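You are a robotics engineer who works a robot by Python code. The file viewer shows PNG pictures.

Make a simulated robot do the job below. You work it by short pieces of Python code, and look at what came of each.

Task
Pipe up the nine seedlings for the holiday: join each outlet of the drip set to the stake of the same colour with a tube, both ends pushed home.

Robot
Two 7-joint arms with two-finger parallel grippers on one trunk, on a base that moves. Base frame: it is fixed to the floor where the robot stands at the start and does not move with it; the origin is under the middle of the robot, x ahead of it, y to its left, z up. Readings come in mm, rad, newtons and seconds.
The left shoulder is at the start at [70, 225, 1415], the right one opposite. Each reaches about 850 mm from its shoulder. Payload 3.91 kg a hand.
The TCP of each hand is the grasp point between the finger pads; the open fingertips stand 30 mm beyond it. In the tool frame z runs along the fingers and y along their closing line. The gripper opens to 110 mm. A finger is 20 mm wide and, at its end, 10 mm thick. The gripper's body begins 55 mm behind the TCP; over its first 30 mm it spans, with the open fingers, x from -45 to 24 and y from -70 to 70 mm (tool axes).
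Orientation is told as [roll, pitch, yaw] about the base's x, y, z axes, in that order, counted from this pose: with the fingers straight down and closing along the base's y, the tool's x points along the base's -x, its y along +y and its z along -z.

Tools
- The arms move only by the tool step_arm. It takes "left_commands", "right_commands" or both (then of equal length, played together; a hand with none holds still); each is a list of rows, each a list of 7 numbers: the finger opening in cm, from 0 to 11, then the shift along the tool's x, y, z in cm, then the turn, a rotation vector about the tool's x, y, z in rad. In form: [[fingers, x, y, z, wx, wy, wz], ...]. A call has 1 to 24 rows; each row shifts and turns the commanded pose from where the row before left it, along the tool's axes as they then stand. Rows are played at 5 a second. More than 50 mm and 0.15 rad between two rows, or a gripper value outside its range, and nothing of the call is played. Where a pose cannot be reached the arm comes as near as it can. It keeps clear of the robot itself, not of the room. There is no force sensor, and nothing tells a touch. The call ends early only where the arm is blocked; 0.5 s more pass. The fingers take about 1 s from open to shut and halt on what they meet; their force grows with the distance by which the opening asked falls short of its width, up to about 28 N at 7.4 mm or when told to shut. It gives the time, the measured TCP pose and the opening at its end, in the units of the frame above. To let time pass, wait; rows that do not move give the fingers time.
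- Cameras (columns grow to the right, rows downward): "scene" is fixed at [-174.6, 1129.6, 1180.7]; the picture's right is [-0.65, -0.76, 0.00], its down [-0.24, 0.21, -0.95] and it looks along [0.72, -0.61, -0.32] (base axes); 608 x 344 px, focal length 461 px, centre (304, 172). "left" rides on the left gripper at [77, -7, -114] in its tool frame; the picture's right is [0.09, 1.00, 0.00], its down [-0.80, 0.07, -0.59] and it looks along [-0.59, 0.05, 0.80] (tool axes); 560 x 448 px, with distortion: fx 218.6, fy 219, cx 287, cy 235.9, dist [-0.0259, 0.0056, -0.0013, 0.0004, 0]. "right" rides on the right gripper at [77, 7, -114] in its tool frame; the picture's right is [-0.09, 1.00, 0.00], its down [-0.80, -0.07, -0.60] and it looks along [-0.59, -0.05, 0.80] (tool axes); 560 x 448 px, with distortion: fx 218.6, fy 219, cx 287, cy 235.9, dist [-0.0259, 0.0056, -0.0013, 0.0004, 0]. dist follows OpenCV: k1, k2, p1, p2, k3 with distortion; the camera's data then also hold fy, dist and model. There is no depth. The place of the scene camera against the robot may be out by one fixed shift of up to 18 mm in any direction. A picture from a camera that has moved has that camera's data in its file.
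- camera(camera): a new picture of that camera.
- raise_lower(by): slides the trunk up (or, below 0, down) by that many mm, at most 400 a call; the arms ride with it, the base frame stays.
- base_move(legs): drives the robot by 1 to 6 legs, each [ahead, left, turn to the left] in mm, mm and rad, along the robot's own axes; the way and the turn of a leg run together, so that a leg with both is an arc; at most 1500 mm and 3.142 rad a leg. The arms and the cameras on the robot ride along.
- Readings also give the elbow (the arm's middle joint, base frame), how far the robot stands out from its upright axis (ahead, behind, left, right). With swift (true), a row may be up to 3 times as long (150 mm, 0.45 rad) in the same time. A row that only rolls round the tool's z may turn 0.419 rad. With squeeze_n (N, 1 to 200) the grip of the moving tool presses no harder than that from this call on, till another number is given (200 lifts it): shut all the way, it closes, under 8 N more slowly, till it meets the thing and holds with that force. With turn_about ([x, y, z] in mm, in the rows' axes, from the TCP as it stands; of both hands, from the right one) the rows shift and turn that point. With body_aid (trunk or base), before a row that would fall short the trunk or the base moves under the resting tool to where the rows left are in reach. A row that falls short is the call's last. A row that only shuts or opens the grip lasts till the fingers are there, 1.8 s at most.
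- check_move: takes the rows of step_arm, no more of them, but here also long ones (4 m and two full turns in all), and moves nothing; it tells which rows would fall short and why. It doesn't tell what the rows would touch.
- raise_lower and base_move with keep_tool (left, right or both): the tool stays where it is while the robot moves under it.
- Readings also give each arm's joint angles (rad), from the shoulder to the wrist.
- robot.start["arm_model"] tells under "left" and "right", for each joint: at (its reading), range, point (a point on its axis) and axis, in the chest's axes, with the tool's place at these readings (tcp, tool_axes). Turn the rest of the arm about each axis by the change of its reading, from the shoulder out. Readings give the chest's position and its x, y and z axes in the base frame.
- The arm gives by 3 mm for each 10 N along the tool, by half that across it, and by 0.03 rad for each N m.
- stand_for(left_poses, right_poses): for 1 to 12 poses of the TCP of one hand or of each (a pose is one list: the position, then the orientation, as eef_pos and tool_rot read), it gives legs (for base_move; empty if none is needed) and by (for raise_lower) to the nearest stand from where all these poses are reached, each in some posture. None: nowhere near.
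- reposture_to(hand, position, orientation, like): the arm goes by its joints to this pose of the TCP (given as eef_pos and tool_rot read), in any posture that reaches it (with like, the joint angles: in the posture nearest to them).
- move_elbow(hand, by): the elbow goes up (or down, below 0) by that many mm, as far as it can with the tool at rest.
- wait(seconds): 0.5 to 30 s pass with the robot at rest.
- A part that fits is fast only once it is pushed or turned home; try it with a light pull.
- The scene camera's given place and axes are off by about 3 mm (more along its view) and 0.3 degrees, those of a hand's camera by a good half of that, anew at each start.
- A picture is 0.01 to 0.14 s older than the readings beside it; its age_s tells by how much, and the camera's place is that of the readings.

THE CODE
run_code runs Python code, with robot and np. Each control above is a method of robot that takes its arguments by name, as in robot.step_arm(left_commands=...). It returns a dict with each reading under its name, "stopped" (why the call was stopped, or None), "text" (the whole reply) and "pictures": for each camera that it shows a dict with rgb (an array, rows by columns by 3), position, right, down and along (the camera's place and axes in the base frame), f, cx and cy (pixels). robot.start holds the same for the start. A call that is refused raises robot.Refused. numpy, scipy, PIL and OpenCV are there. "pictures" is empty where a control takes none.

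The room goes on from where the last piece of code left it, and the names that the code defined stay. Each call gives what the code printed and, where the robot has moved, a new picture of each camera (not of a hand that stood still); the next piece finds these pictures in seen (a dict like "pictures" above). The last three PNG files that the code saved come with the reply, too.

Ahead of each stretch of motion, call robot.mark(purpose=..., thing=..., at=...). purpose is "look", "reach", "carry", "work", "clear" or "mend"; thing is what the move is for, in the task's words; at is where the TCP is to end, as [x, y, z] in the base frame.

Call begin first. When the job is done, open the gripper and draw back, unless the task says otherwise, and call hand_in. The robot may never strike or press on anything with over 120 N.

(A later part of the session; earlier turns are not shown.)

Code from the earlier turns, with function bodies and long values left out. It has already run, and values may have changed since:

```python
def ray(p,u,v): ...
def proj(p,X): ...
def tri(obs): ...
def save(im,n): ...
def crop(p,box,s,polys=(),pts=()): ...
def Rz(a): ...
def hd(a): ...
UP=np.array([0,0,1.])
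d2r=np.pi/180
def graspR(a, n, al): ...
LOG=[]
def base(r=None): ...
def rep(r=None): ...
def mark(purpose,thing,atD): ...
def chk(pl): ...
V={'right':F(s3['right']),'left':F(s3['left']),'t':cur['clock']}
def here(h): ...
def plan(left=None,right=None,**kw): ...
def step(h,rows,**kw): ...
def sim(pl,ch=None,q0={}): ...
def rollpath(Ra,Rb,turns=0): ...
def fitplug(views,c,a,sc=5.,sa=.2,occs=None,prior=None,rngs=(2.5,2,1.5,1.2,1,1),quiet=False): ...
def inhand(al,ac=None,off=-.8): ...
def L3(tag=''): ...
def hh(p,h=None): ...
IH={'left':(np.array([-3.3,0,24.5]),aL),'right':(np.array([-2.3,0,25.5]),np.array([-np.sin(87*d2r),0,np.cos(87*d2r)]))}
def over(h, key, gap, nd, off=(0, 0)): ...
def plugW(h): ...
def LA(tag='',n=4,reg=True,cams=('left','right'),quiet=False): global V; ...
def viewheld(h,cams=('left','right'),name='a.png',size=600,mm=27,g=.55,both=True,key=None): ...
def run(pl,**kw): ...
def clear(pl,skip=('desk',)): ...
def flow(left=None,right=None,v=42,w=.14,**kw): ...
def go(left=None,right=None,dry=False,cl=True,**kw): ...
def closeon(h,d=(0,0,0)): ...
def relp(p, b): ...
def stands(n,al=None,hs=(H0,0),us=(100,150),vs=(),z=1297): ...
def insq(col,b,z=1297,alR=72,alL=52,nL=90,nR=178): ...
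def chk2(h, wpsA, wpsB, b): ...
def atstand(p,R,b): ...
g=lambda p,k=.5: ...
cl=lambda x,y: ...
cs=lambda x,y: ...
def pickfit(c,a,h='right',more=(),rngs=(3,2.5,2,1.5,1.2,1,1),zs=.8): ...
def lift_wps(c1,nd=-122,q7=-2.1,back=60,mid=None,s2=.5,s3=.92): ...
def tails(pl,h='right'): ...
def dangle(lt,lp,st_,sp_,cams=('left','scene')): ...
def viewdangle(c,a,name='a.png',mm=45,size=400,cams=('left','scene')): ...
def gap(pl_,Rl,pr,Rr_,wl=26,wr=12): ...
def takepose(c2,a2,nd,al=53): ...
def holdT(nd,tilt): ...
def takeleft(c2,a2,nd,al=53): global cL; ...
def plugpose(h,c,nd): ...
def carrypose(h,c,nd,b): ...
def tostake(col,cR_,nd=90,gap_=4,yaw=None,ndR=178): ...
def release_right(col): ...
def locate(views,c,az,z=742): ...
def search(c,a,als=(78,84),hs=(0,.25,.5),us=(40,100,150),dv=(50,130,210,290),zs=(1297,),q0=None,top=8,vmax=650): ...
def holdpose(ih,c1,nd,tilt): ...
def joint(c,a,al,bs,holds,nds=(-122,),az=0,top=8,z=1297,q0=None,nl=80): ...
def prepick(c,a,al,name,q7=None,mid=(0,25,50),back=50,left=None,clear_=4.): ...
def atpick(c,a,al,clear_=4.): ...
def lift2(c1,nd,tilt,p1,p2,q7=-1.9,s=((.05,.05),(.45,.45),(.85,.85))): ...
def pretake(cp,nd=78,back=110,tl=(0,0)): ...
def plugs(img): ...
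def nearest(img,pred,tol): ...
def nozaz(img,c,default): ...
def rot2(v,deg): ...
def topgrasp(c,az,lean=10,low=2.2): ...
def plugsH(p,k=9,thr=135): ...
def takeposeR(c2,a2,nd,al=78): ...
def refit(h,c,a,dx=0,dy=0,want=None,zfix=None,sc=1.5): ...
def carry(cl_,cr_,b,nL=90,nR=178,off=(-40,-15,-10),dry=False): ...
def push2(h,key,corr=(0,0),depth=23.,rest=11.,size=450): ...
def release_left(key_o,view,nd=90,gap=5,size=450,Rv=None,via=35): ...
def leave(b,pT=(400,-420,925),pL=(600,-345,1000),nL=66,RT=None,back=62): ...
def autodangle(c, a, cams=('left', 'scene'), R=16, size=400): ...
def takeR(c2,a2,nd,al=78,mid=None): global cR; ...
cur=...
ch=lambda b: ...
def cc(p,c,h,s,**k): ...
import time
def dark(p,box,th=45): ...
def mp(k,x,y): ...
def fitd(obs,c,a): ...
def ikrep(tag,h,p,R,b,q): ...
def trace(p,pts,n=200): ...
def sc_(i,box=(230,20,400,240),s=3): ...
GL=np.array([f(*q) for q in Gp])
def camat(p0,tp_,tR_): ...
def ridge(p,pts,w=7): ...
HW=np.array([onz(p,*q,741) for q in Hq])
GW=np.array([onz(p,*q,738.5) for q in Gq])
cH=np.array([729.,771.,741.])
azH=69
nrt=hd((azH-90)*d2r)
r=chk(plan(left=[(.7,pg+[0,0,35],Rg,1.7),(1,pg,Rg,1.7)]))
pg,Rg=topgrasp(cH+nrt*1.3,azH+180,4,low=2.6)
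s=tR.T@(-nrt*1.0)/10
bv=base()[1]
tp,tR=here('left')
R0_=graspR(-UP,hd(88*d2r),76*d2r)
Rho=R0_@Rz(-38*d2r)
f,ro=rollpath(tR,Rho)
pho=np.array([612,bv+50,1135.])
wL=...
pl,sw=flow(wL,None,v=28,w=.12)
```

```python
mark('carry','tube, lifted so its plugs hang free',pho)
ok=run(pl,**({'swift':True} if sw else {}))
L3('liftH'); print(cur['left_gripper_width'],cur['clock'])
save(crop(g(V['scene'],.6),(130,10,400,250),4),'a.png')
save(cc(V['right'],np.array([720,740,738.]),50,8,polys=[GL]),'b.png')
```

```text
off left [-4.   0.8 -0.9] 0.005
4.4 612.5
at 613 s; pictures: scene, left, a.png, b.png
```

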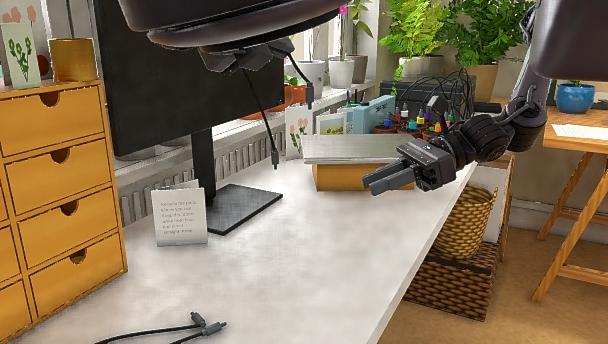

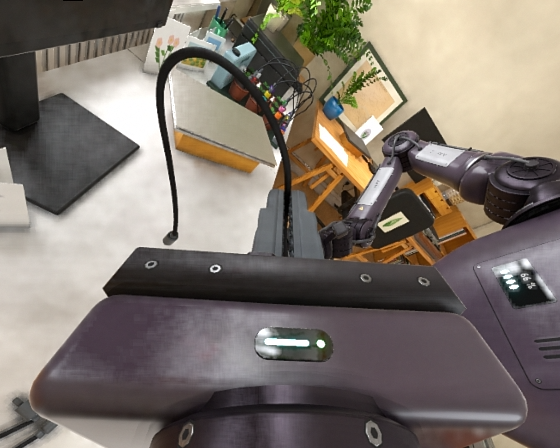

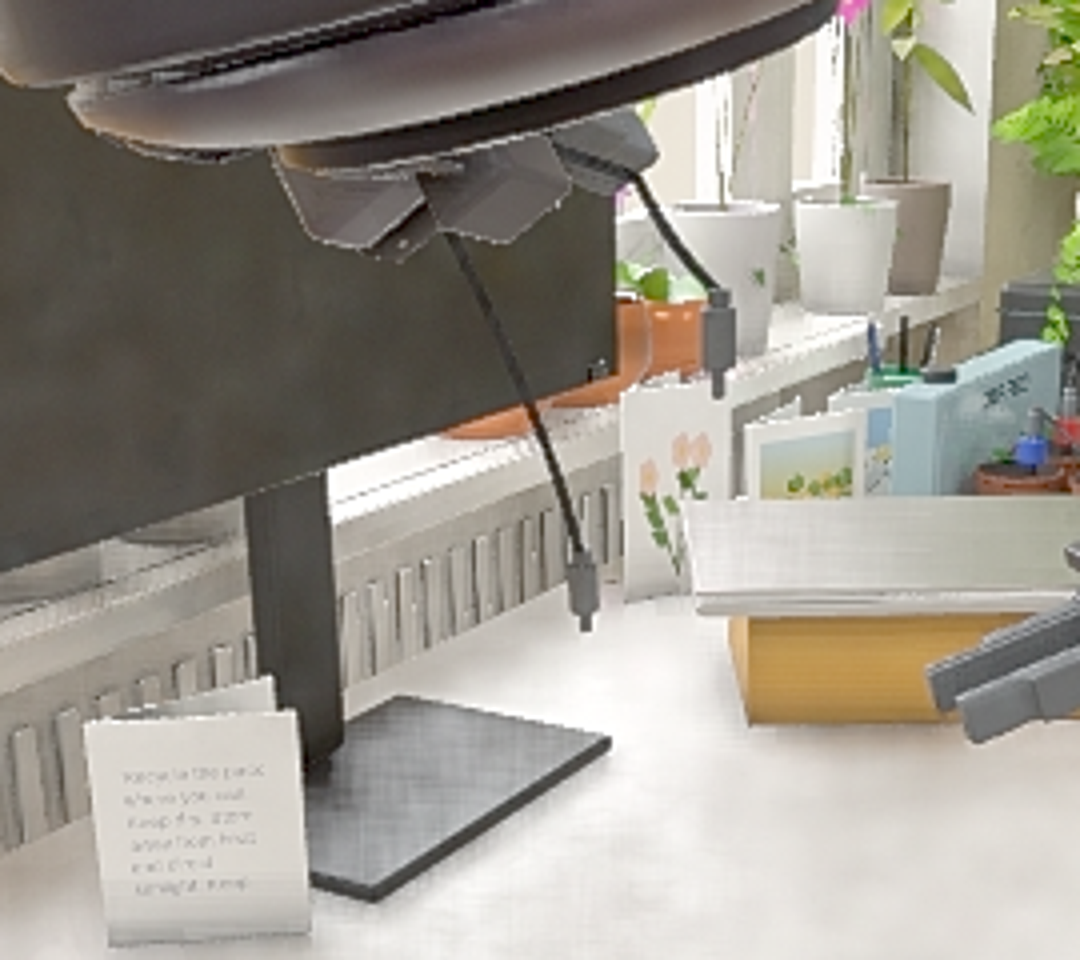

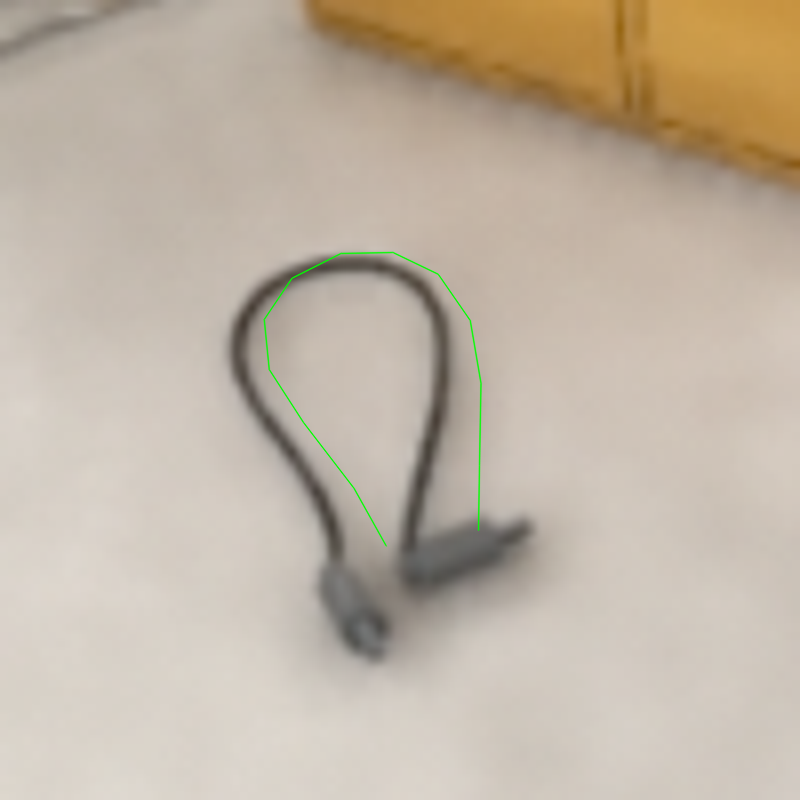

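```python
o1=V['right']; L3('liftH2'); t1=LOG[-1][1]['clock']; print(t1)
save(np.hstack([cc(o1,np.array([720,740,738.]),40,8),cc(V['right'],np.array([720,740,738.]),40,8)]),'b.png')
save(crop(g(V['scene'],.6),(240,30,340,190),6),'a.png')
tp,tR=here('left'); pin=tp+tR[:,2]*26; print('pinch',pin)
o,d=ray(V['scene'],310,89)
for v_ in(490,510,530,550):
    X=o+d*(v_-o[1])/d[1]; print(X,'len %.0f'%np.linalg.norm(X+[0,0,18]-pin), np.round(tR.T@(X+[0,0,18]-pin)))
print(tri([(V['left'],170,238),(V['scene'],275.5,157)]))
```

```text
612.5
pinch [ 607.3  518.1 1129.7]
[ 580.8  490.  1067.2] len 59 [-44.  -2.  39.]
[ 570.6  510.  1070.6] len 56 [-52.   6.  19.]
[ 560.4  530.  1074.1] len 61 [-60.  13.  -1.]
[ 550.2  550.  1077.6] len 74 [-67.  21. -21.]
(array([651.7, 478.1, 946.3]), [0.5, 0.5])
at 615 s; pictures: b.png, a.png
```

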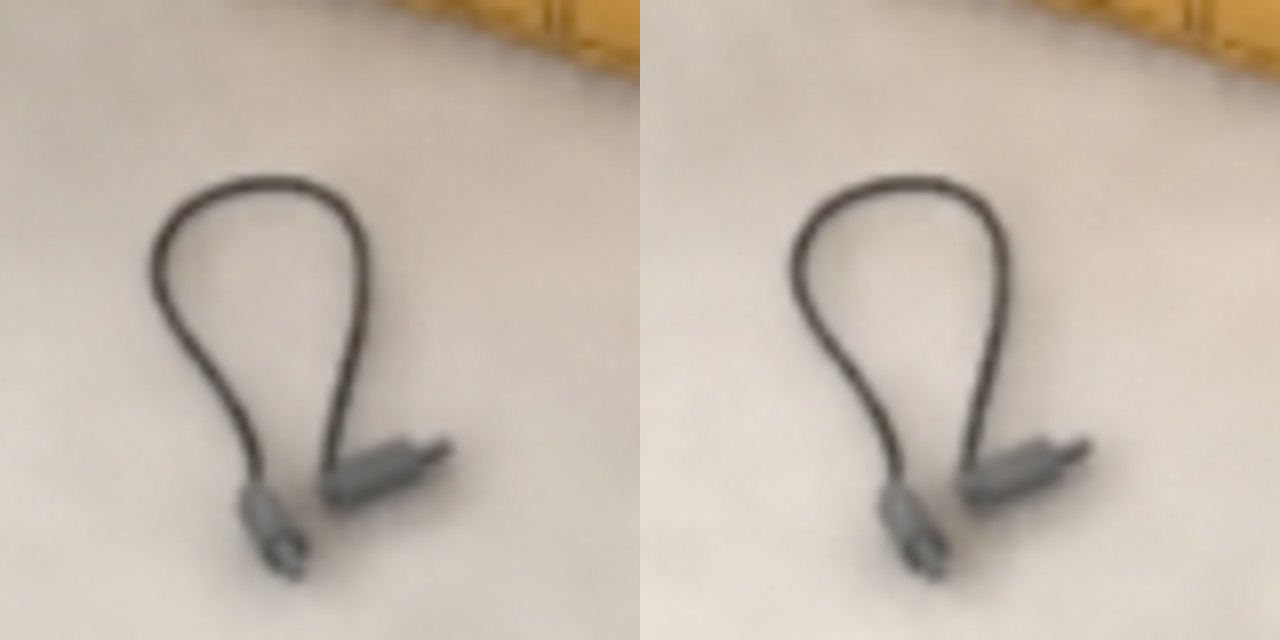

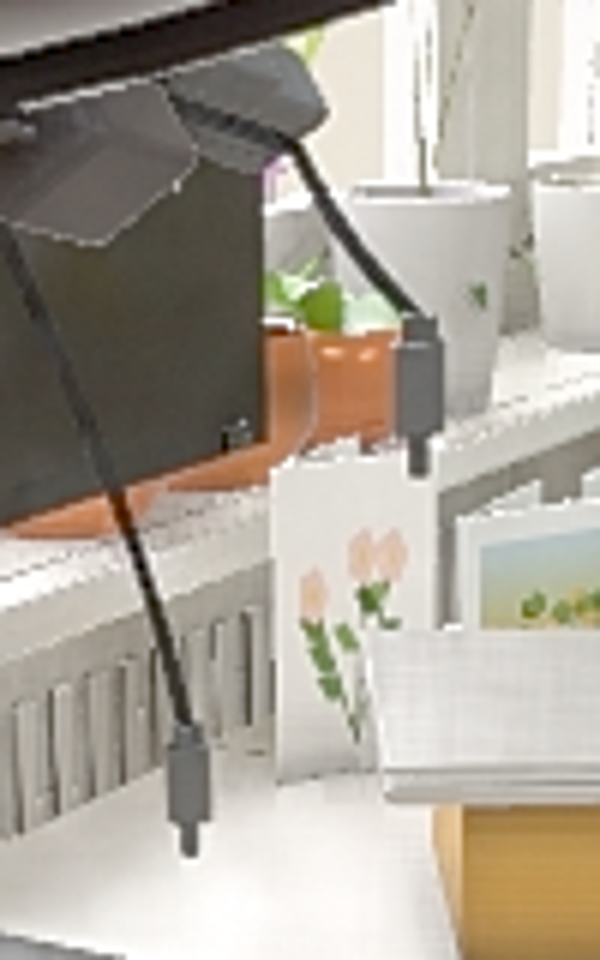

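```python
tp,tR=here('left'); R2=tR@Rz(16*d2r); cp=np.array([578,522,1062.])
g2,Rg,cR=takeposeR(cp,-UP,-140,78); pre=g2-Rg[:,2]*48
print(gap(tp,R2,g2,Rg,5,28),gap(tp,R2,pre,Rg,5,34))
mark('reach','hanging plug of the tube',g2)
ok=go([(.5,tp,R2,.2),(1,None,None,.2)],[(1,pre,Rg,3.2)],v=24,w=.08)
time.sleep(2.5); L3('preH')
save(np.hstack([crop(g(V['scene'],.6),(240,30,380,190),5),crop(g(V['right'],.7),(190,40,390,240),4)]),'a.png')
```

```text
44 L[-10.0, -12.0, 30.0] R[10.0, 24.0, 30.0] 60 L[-10.0, 12.0, 30.0] R[10.0, 17.0, 30.0]
left clearance {}
right clearance {}
rows 11 | every row is in reach
at 618 s; pictures: scene, right, left, a.png
```

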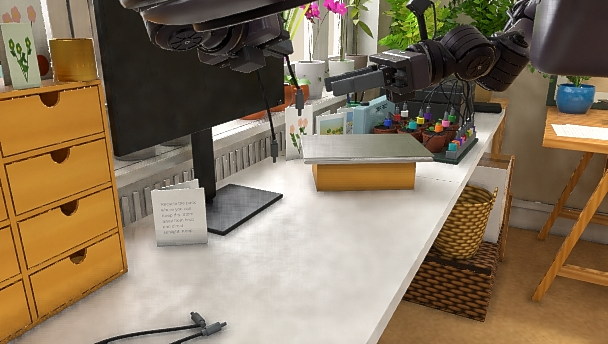

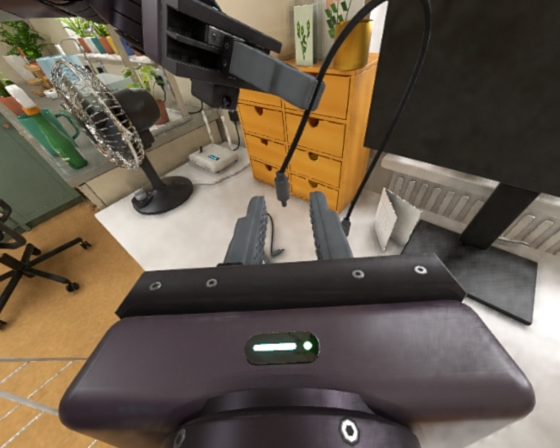

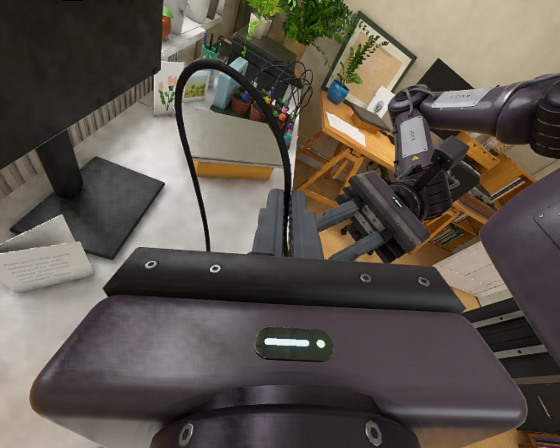

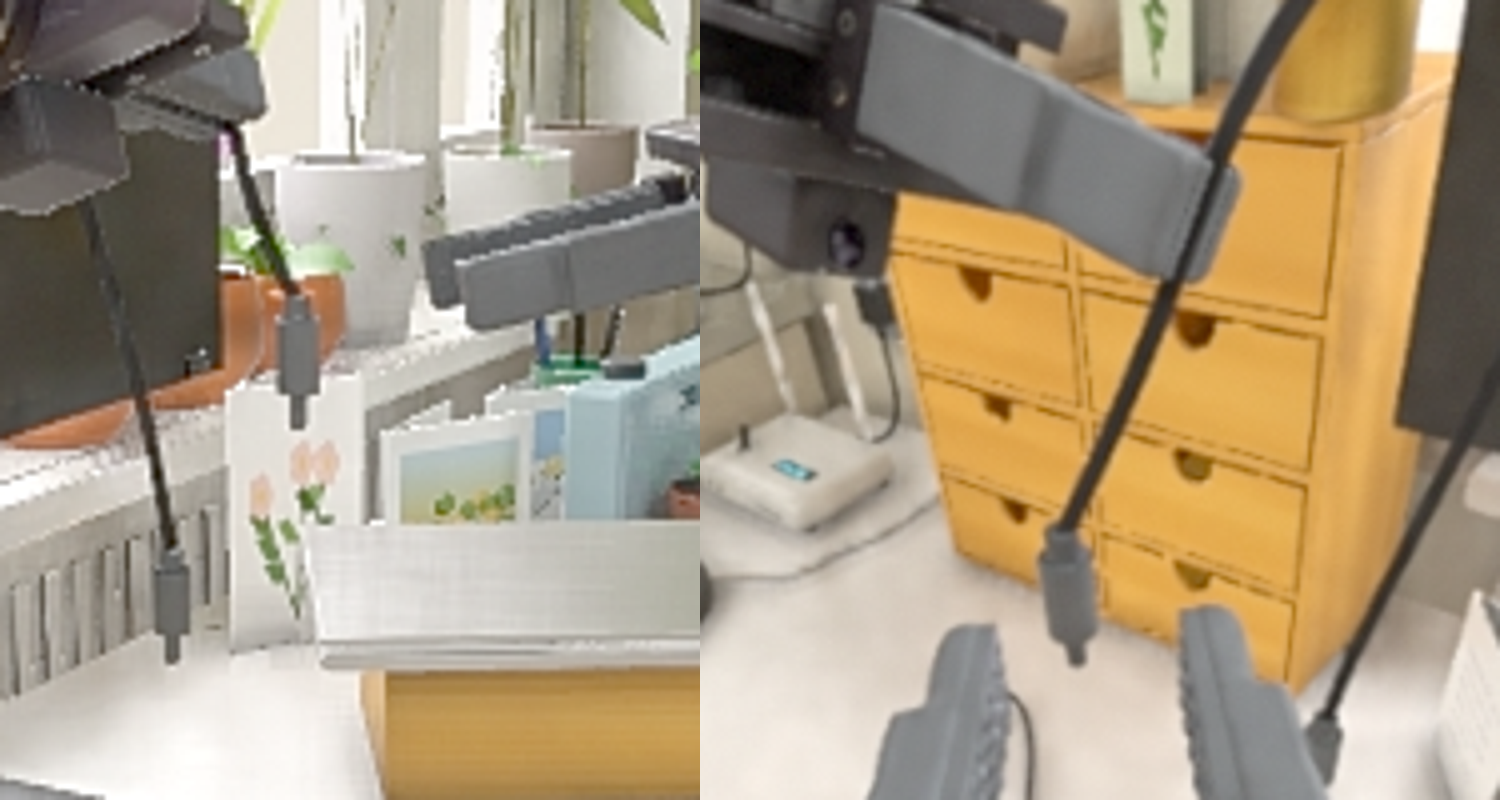

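```python
L3('preH2')
c0,e=tri([(V['right'],190+369/4-.4,40+597/4-.4),(V['scene'],240+298/5-.4,30+357/5-.4)]); print(c0,e)
c2,a2=autodangle(c0,-UP,cams=('right','scene'),R=6)
g2,Rg,cR=takeposeR(c2,a2,-140,78); print(g2-here('right')[0], gap(*here('left'),g2,Rg,5,28))
if np.linalg.norm(c2-c0)<5:
    oldR=V['right']; run(plan(right=[(1,g2,Rg,2.8)],v=18,w=.08)); L3('atgH'); p=V['right']
    c3,a3=fitplug([p,oldR],c2,a2,sc=2,sa=.06,occs=[dict(hand=(p['tp'],p['tR'],p['w']),hulls=hh(p)),()],rngs=(4,3,2.5,2,1.5,1.2,1,1)); viewdangle(c3,a3,mm=30,cams=('right','scene'))
    ih=p['tR'].T@(c3-p['tp']); d=p['tR']@(ih-cR); print('in tool',ih,'want',cR,'move',d)
```

```text
[ 577.8  530.3 1055.9] [0.2, 0.2]
coarse [ 578.3  530.3 1055.8] [0.8, 0.8]
plug [ 577.9  530.2 1057. ] [ 0.006  0.011 -1.   ] sd [0.1, 0.11, 0.14] [0.009, 0.006] bias [-0.17, 0.02] n [78, 86] rms 0.54
[ 36.5  38.  -15.7] 49 L[-10.0, -12.0, 30.0] R[10.0, 24.0, 30.0]
plug [ 578.5  531.5 1055.9] [ 0.012  0.007 -1.   ] sd [0.67, 0.64, 0.76] [0.01, 0.005] bias [0.1, -0.27] n [76, 72] rms 0.74
in tool [-4.3 -0.  25.1] want [-3.7  0.  24.1] move [ 0.6  0.6 -0.8]
at 620 s; pictures: scene, right, a.png
```

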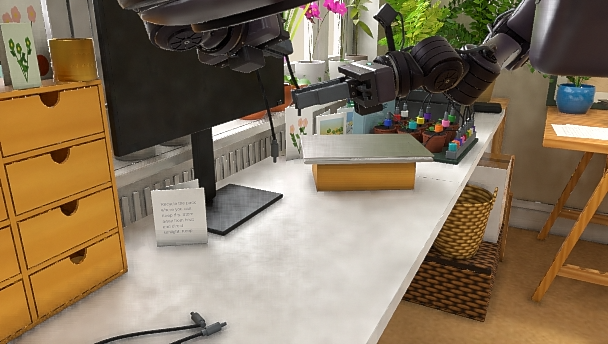

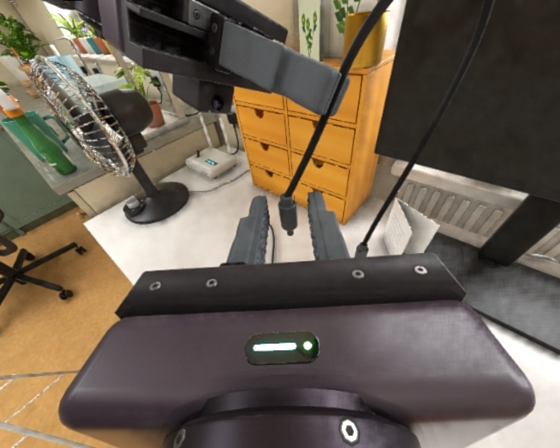

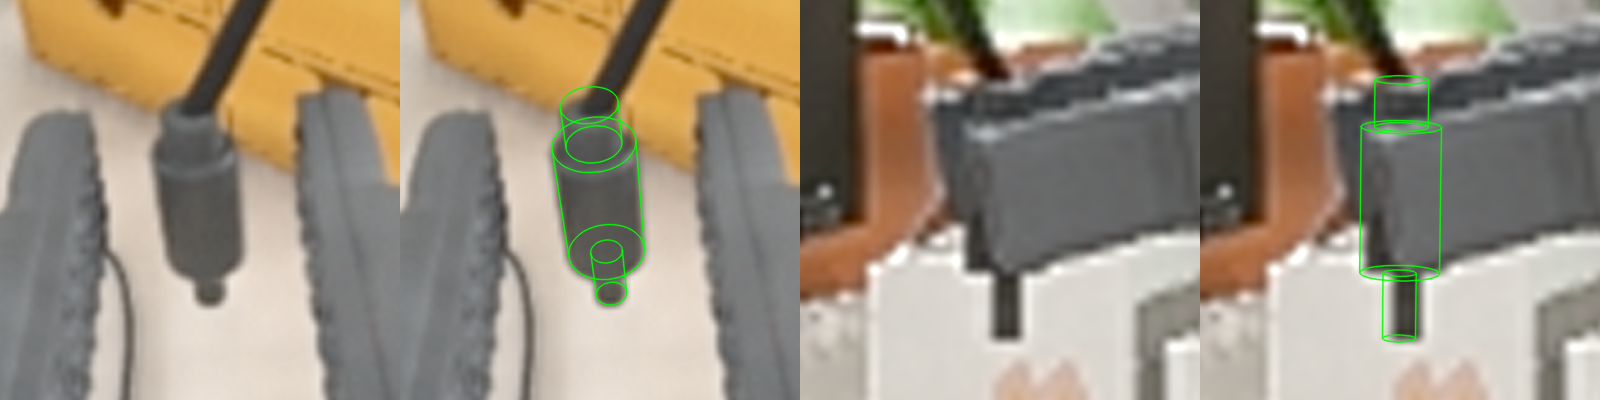

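```python
closeon('right',[.3,.3,.1]); IH['right']=(cR+[-.3,0,.4],inhand(77*d2r)[1])
if cur['right_gripper_width']>10.5:
    cp=np.array([650,490,850.]); ppre,Rpre=pretake(cp,nd=88); print(ppre)
    mark('clear','tube, handed to the right hand',ppre); step('left',[[3.0,0,0,0,0,0,0]])
    tp,tR=here('left'); f,ro=rollpath(tR,Rpre); mark('reach','hanging plug of the tube',ppre)
    wL=[(.25,tp-tR[:,2]*55+[0,5,-8],f(.1),3.2),(.6,np.array([650,645,1020.]),f(.6),3.2),(1,ppre+[0,10,0],Rpre,3.2)]
    pl,sw=flow(wL,None,v=28,w=.1); print([int(gap(a,b,*here('right'),32,12).split()[0]) for a,b in zip(*pl[1]['left'])])
    ok=go(wL,None,v=28,w=.1)
    time.sleep(2.5); L3('preH3'); save(crop(g(V['scene'],.6),(200,10,380,260),4),'a.png')
```

```text
width 11.8
[654.5 619.5 918.9]
[50, 52, 58, 66, 64, 61, 66, 76, 88, 101, 120, 139, 141, 138]
left clearance {}
rows 13 | every row is in reach
at 627 s; pictures: scene, right, left, a.png
```

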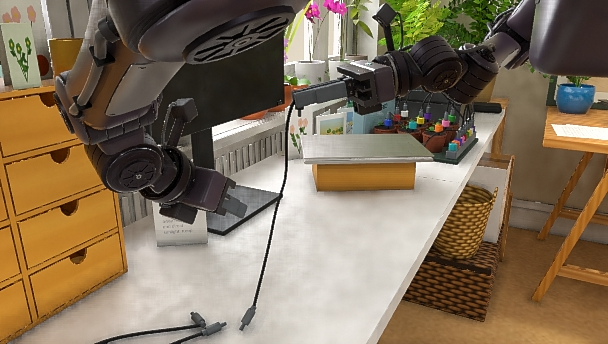

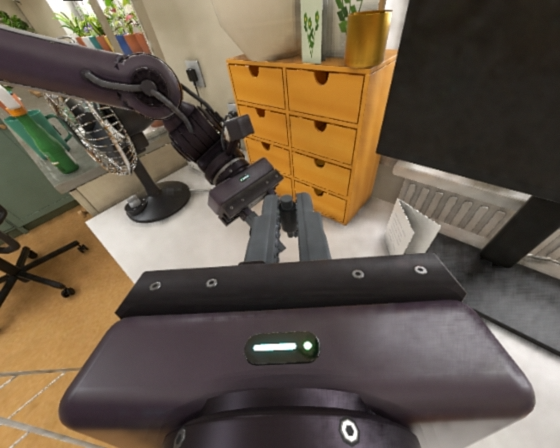

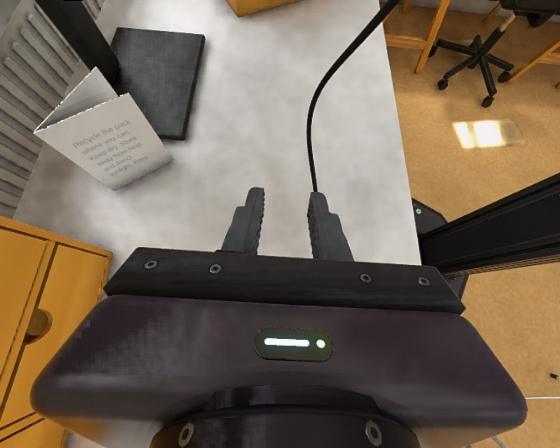

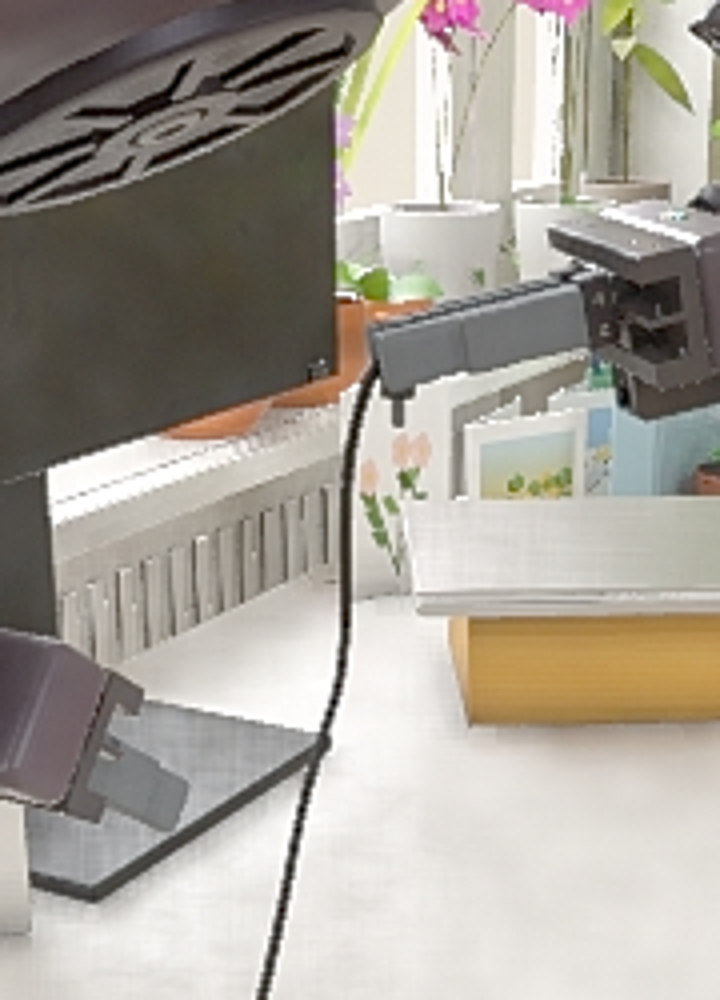

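```python
tr,trR=here('right'); p2=tr+[8,22,118]
mark('mend','tube, lifted so its plug hangs free',p2)
ok=go(None,[(.4,tr+[6,16,45],trR,0),(1,p2,trR,0)],v=20,w=.08)
time.sleep(3); L3('hangH'); save(np.hstack([crop(g(V['scene'],.6),(170,0,380,344),3),np.pad(crop(g(V['left'],.7),(200,0,400,260),3),((0,252),(0,0),(0,0)))]),'a.png')
```

```text
right clearance {}
rows 9 | every row is in reach
at 631 s; pictures: scene, right, a.png
```

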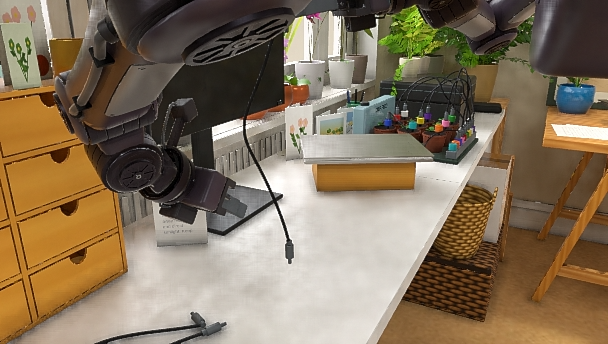

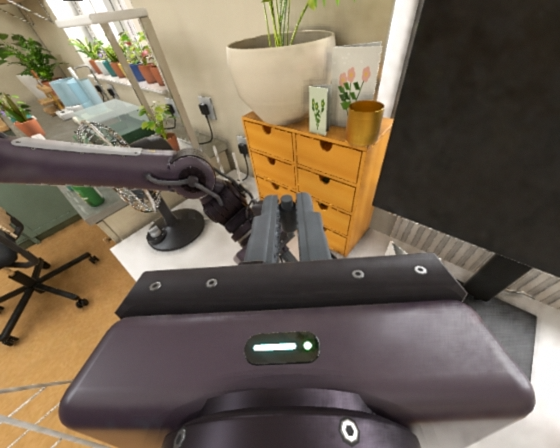

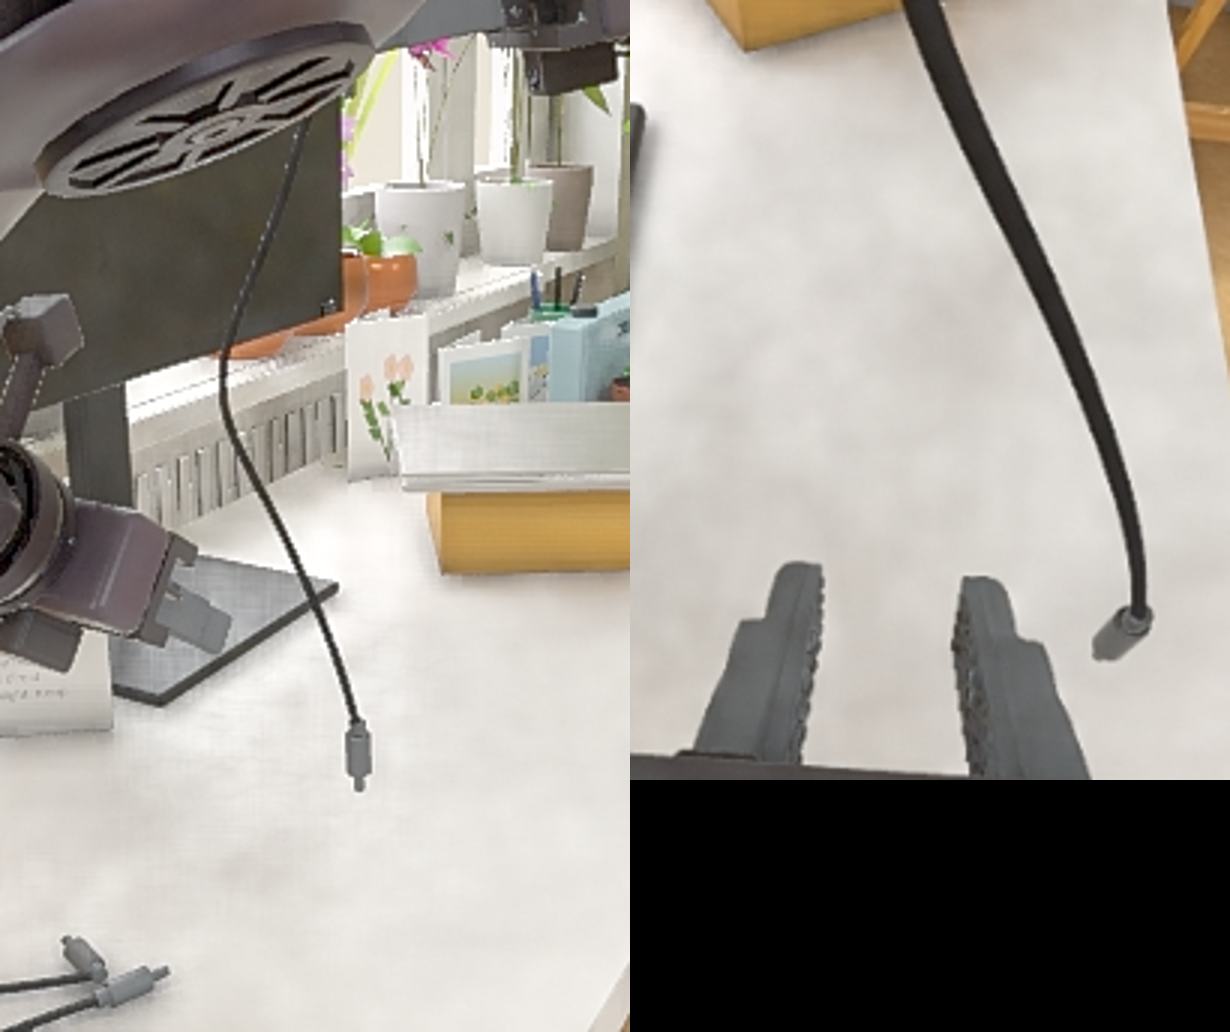

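```python
L3('hangH2')
c0,e=tri([(V['left'],200+(1120-630)/3-.3,635/3-.3),(V['scene'],170+358/3-.3,755/3-.3)]); print(c0,e)
c2,a2=autodangle(c0,-UP,R=14); print(c2)
o,d=ray(V['scene'],170+225/3,385/3)
for v_ in(540,560,580,600,620):
    X=o+d*(v_-o[1])/d[1]; print(X,np.round(proj(V['left'],X)), 'len',int(np.linalg.norm(X-c2-[0,0,18])),int(np.linalg.norm(X-plugW('right')[0]-[0,0,18])))
for nd in(90,100,110):
    g2,Rg,cL=takepose(c2,a2,nd); print(nd,g2,'cam',g2+Rg@np.array([92,0,-138]))
```

```text
[568.5 579.4 838.8] [0.3, 0.3]
coarse [569.8 579.2 839.7] [0.6, 0.6]
plug [569.  579.3 840.2] [-0.017 -0.027 -0.999] sd [0.09, 0.11, 0.21] [0.008, 0.008] bias [0.04, 0.03] n [70, 97] rms 0.47
[569.  579.3 840.2]
[ 667.4  540.  1007.3] [273. -92.] len 182 202
[ 653.2  560.  1013.1] [317. -85.] len 177 191
[ 639.1  580.  1019. ] [377. -76.] len 175 183
[ 625.   600.  1024.9] [467. -63.] len 176 178
[ 610.9  620.  1030.7] [617. -46.] len 182 177
90 [569.3 596.5 857.5] cam [ 572.   655.5 1012.4]
100 [566.4 596.2 857.6] cam [ 559.6  654.5 1012.7]
110 [563.6 595.4 857.6] cam [ 547.6  651.2 1013. ]
at 631 s; pictures: a.png
```

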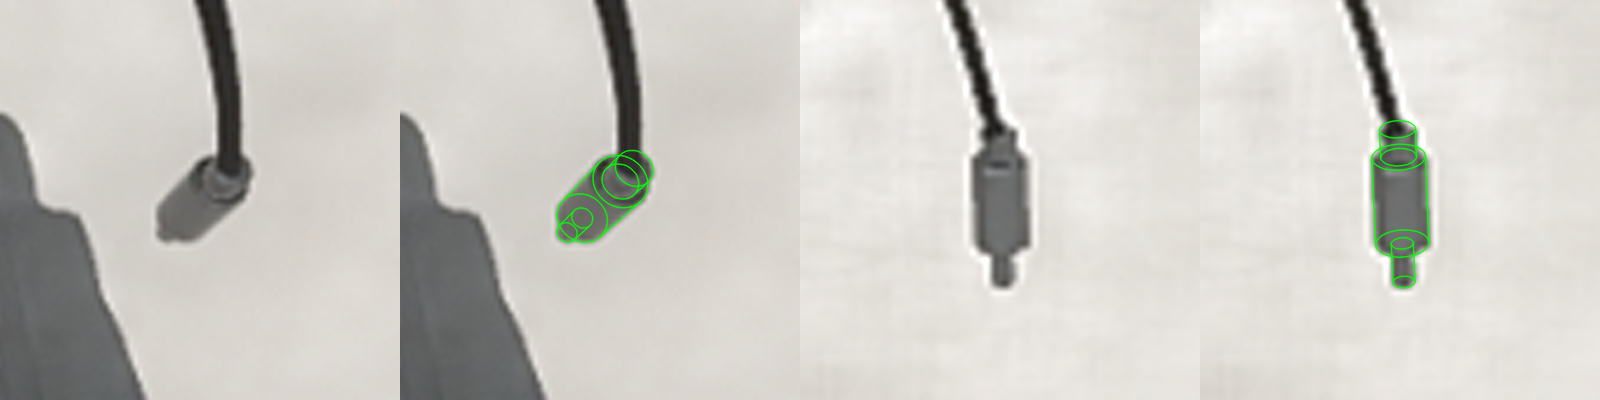

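```python
g2,Rg,cL=takepose(c2,a2,94); old=V['left']; mark('reach','hanging plug of the tube',g2)
pl=plan(left=[(.6,g2-Rg[:,2]*38,Rg,3.2),(1,g2,Rg,2.6)],v=20,w=.08); clear(pl); run(pl); time.sleep(1); L3('atg'); p=V['left']
c3,a3=fitplug([p],c2,a2,sc=1.5,sa=.03,occs=[dict(hand=(p['tp'],p['tR'],p['w']),hulls=hh(p))],rngs=(5,4,3,2.5,2,1.5,1.2,1,1)); viewdangle(c3,a3,mm=30,size=400)
ih=p['tR'].T@(c3-p['tp']); d=p['tR']@(ih-cL); print(ih,cL,d)
```

```text
left clearance {}
plug [572.  578.3 840.9] [ 0.035 -0.008 -0.999] sd [0.11, 0.67, 1.49] [0.011, 0.012] bias [0.09] n [37] rms 0.75
[-3.8 -3.8 25.9] [-4.1  0.  24. ] [ 3.9 -1.5 -0.9]
at 633 s; pictures: scene, left, a.png
```

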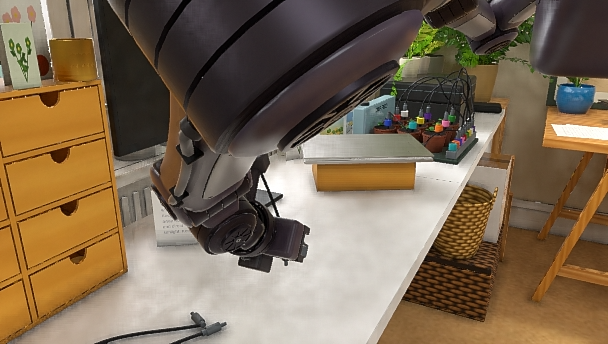

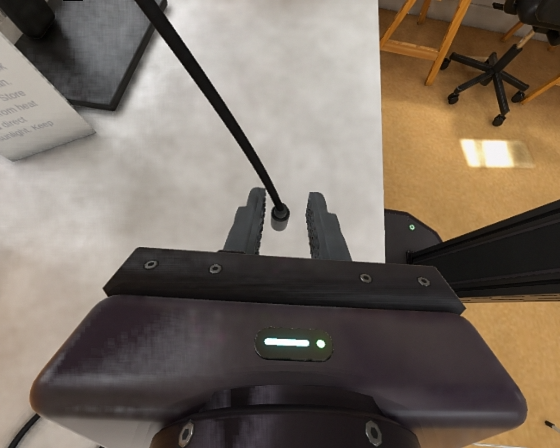

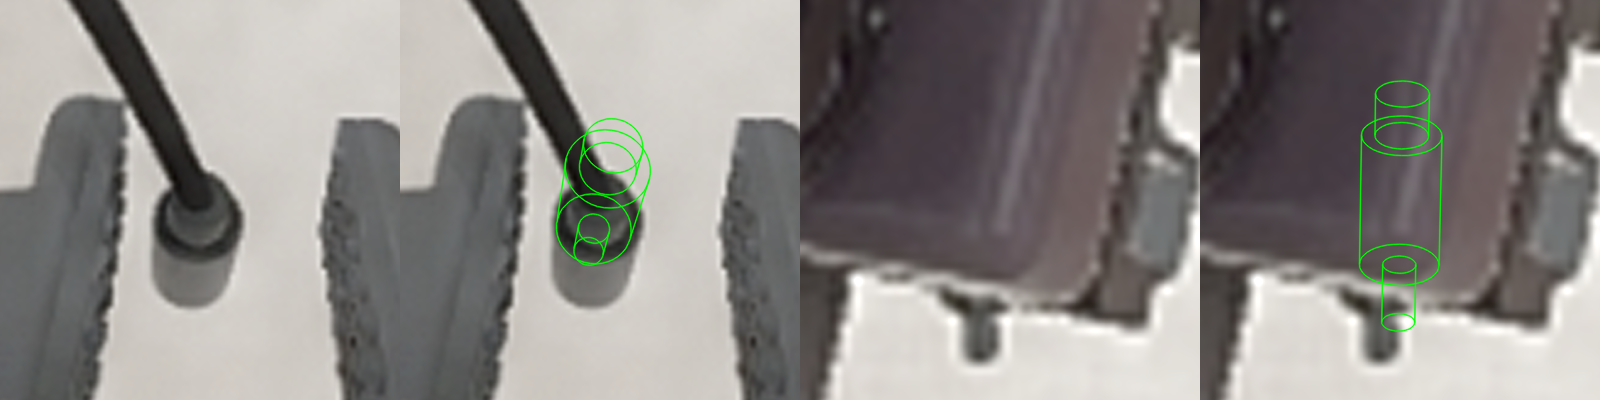

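```python
c4=fitd({'left':{'ring':(195,257),'bot':(188,307)},'scene':{'tip':(181,362)}},c3,-UP); print(c4)
L3('atg2'); p=V['left']
c5,a5=fitplug([p],c4,-UP,sc=.7,sa=.03,occs=[dict(hand=(p['tp'],p['tR'],p['w']),hulls=hh(p))],rngs=(2,1.5,1.2,1,1))
viewdangle(c5,a5,mm=30,size=400); ih=p['tR'].T@(c5-p['tp']); d=p['tR']@(ih-cL); print(ih,cL,d); rep()
```

```text
[0.1, -0.4, -0.1, 0.4, -0.0, 0.1]
[571.5 585.5 839.2]
plug [571.9 585.5 839.5] [ 0.    -0.038 -0.999] sd [0.05, 0.29, 0.68] [0.007, 0.006] bias [0.19] n [72] rms 0.48
[-9.1 -4.3 20.9] [-4.1  0.  24. ] [ 3.8  5.7 -2.3]
left [566.9 596.3 858.2] z [ 0.04 -0.81 -0.58] w 30.3 q [0.862, 0.979, -1.553, 1.665, -0.476, 0.377, -2.527] el [ 355.8  957.  1176.5]
right [ 569.6  535.9 1182.4] z [ 0.75  0.63 -0.2 ] w 11.8 q [0.82, 0.813, -1.272, 2.464, 0.122, -0.902, -2.162] el [ 386.8   64.8 1151.6]
base [150.461, 492.633, 0.005] chest z 1296.7 stopped None t 633.2
at 633 s; pictures: a.png
```

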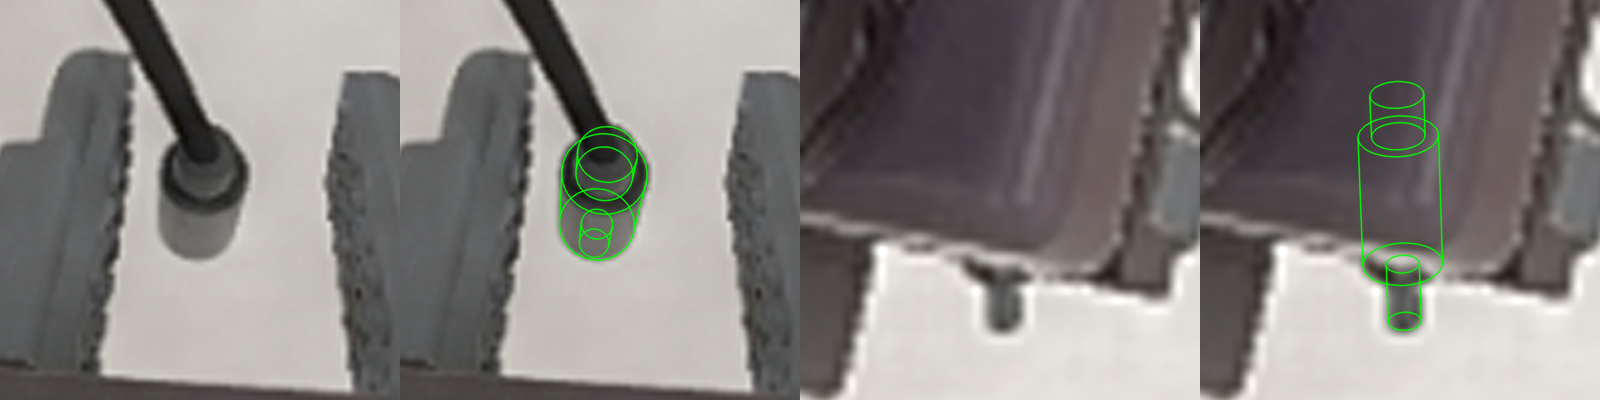

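```python
tp,tR=here('left'); s=tR.T@np.array([3.6,5.5,-2.5])/10
step('left',[[2.6,*s,0,0,0],[0,0,0,0,0,0,0]]); print('width',cur['left_gripper_width'])
IH['left']=inhand(54*d2r,ac=3.4,off=-1.5)
L3('gotL'); viewheld('left',cams=('left','scene'),size=450)
for bT in[(61,-170,-0.381),(61,-195,-0.381)]:
    print(bT); qL=cur['left_joint angles']; qR=cur['right_joint angles']
    qL=ikrep('carry','left',*plugpose('left',(680,-250,975),95),bT,qL)
    qL=ikrep('stake','left',*over('left','s_teal',-20,95),bT,qL)
    qR=ikrep('carry','right',*plugpose('right',(410,-225,960),188),bT,qR)
    qR=ikrep('wait','right',*plugpose('right',(410,-270,880),185),bT,qR)
    qR=ikrep('outlet','right',*over('right','o_teal',-20,180),bT,qR)
```

```text
width 11.6
(61, -170, -0.381)
carry    left e0.000 m0.83 [1.1, 0.98, -1.35, 1.5, -0.61, 0.34, -2.17] [ 450.  171. 1219.]
stake    left e0.000 m0.74 [0.94, 0.53, -1.45, 1.12, -0.39, 0.23, -2.26] [ 461.   55. 1141.]
carry    right e0.000 m0.02 [0.42, 0.44, -1.91, 2.03, 1.3, -0.46, -2.98] [ 102. -550. 1039.]
wait     right e0.000 m0.21 [0.4, 0.5, -1.92, 1.8, 1.25, -0.35, -2.72] [  86. -562. 1043.]
outlet   right e0.000 m0.43 [0.42, 0.38, -1.76, 1.32, 1.04, -0.3, -2.35] [ 113. -535. 1034.]
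(61, -195, -0.381)
carry    left e0.000 m0.81 [1.09, 1.04, -1.35, 1.51, -0.61, 0.38, -2.19] [ 441.  161. 1224.]
stake    left e0.000 m0.73 [0.92, 0.6, -1.44, 1.18, -0.39, 0.24, -2.27] [ 458.   51. 1144.]
carry    right e0.000 m0.02 [0.52, 0.31, -2.04, 1.96, 1.44, -0.55, -2.98] [ 142. -551. 1040.]
wait     right e0.000 m0.09 [0.49, 0.38, -2.07, 1.74, 1.38, -0.46, -2.71] [ 124. -566. 1041.]
outlet   right e0.000 m0.35 [0.49, 0.3, -1.91, 1.27, 1.12, -0.41, -2.3] [ 139. -546. 1036.]
at 634 s; pictures: scene, left, a.png
```

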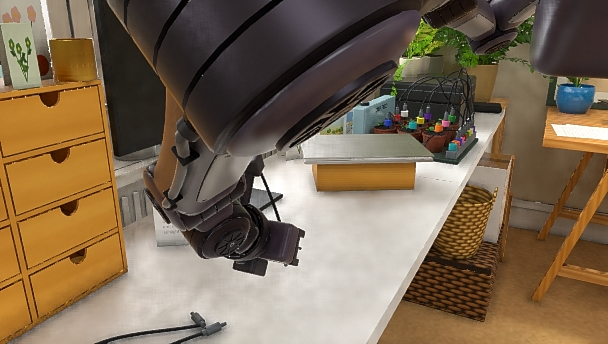

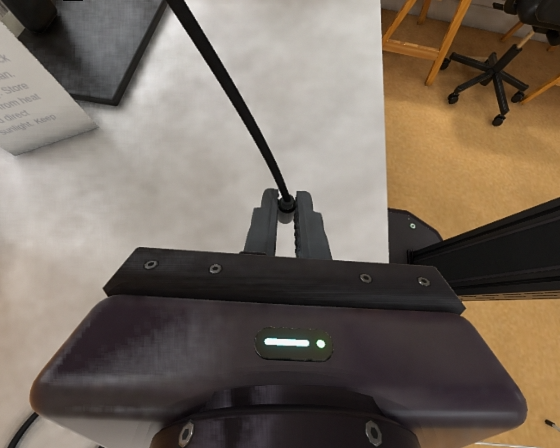

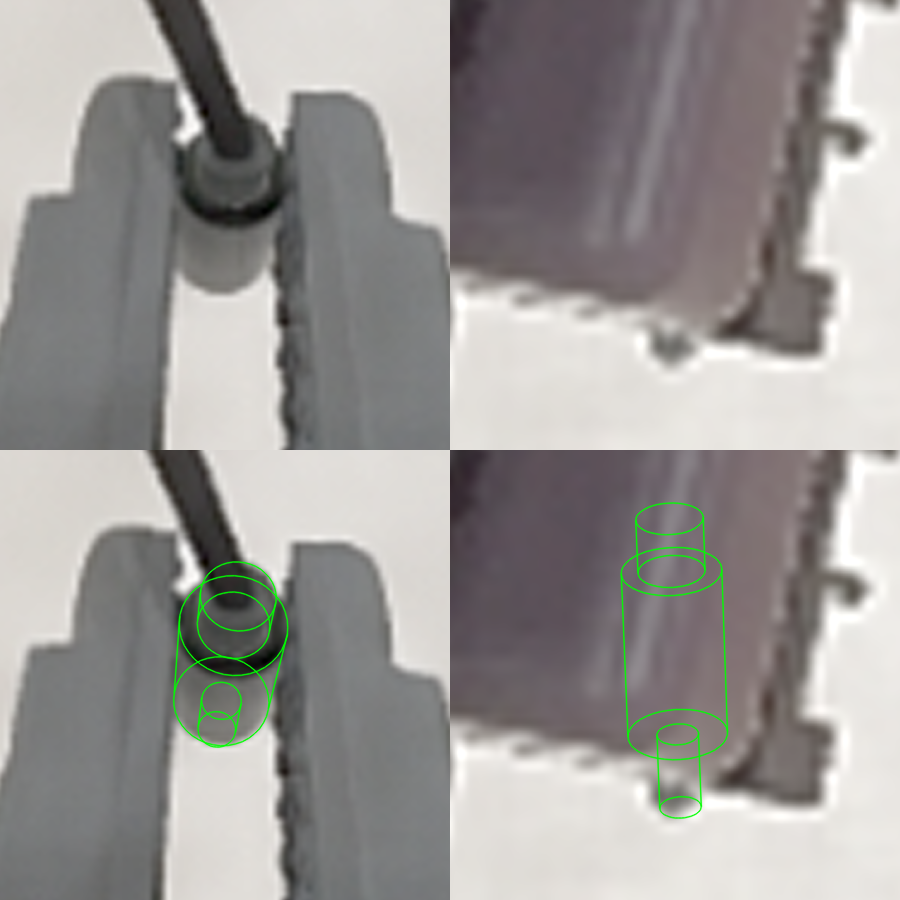

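```python
bT=(61,-155,-.381); cl_=(672,-238,985); cr_=(405,-205,945)
mark('carry','tube to the teal stake',plugpose('left',cl_,95)[0])
ok=carry(cl_,cr_,bT,95,193,off=(-35,-10,0),dry=True)
pl_,Rl=carrypose('left',cl_,95,bT); pr,Rr_=carrypose('right',cr_,193,bT); print(pl_,pr)
ikrep('carry','right',pr,Rr_,base(),cur['right_joint angles'])
ikrep('stake','left',*over('left','s_teal',-20,95),bT,cur['left_joint angles'])
```

```text
[ 739.9  661.  1002.8] [469.1 562.6 954.4] [160, 153, 141, 132, 134, 140, 146, 140, 144, 152, 167, 183, 194, 200]
left clearance {}
right clearance {}
rows 13 | right hand would fall short: row 5, 6, 7, 8, 9, 10, 11, 12, 13 (row 5: the arm would meet the robot's body; short by 24.0 mm and 0.0 rad; another posture of the arm reaches the last pose; with body_aid the robot looks for a place from which the rows are in reach)
[ 739.9  661.  1002.8] [469.1 562.6 954.4]
carry    right e0.000 m0.03 [0.21, 0.54, -1.67, 2.04, 0.99, -0.32, -2.98] [ 277.  128. 1035.]
stake    left e0.000 m0.72 [0.93, 0.49, -1.43, 1.08, -0.41, 0.22, -2.28] [ 461.   57. 1137.]
at 634 s; pictures: scene
```

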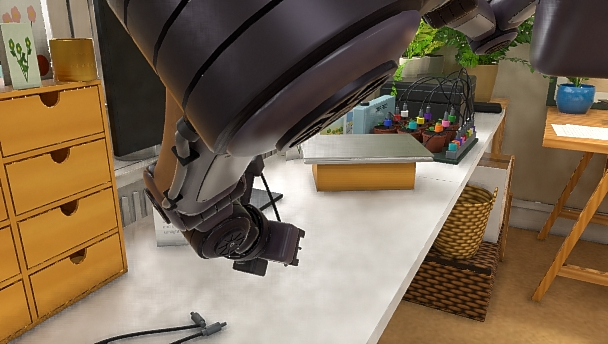

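```python
cl_=(705,-245,985); cr_=(437,-222,925)
for off in[(25,-10,-35),(35,-20,-45)]:
    ok=carry(cl_,cr_,bT,95,194,off=off,dry=True)
```

```text
[ 773.2  667.  1002.8] [505.4 558.6 934.4] [160, 151, 133, 114, 103, 105, 107, 94, 97, 115, 146, 175, 198, 210]
left clearance {}
right clearance {}
rows 13 | every row is in reach
[ 773.2  667.  1002.8] [505.4 558.6 934.4] [160, 152, 137, 119, 108, 107, 113, 102, 98, 103, 123, 151, 178, 199, 210]
left clearance {}
right clearance {}
rows 14 | every row is in reach
at 634 s; pictures: scene
```

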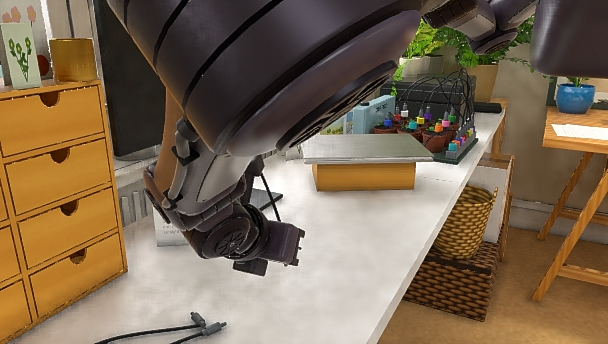

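```python
pl_,Rl=carrypose('left',cl_,95,bT); pr,Rr_=carrypose('right',cr_,194,bT); tr,trR=here('right'); tp,tR=here('left'); fr,_=rollpath(trR,Rr_); fl,_=rollpath(tR,Rl)
wL=[(.5,np.array([725,648,905.]),fl(.5),0),(1,pl_,Rl,0)]; wR=[(.5,np.array([558,540,1045.]),fr(.5),0),(1,pr,Rr_,0)]
pl,sw=flow(wL,wR,v=26,w=.09)
col=lambda h,p,R:p+R@(IH[h][0]-18*IH[h][1])
ch_=[int(np.linalg.norm(col('left',a,b)-col('right',c,d))) for a,b,c,d in zip(*pl[1]['left'],*pl[1]['right'])]; print(ch_)
if max(ch_)<=ch_[0]+2: ok=go(wL,wR,v=26,w=.09)
L3('carryH'); save(crop(g(V['scene'],.6),(100,30,430,300),4),'a.png')
```

```text
[338, 331, 318, 299, 281, 265, 250, 237, 226, 221, 224, 236, 254, 268, 275]
left clearance {}
right clearance {}
rows 14 | every row is in reach
at 638 s; pictures: scene, right, left, a.png
```

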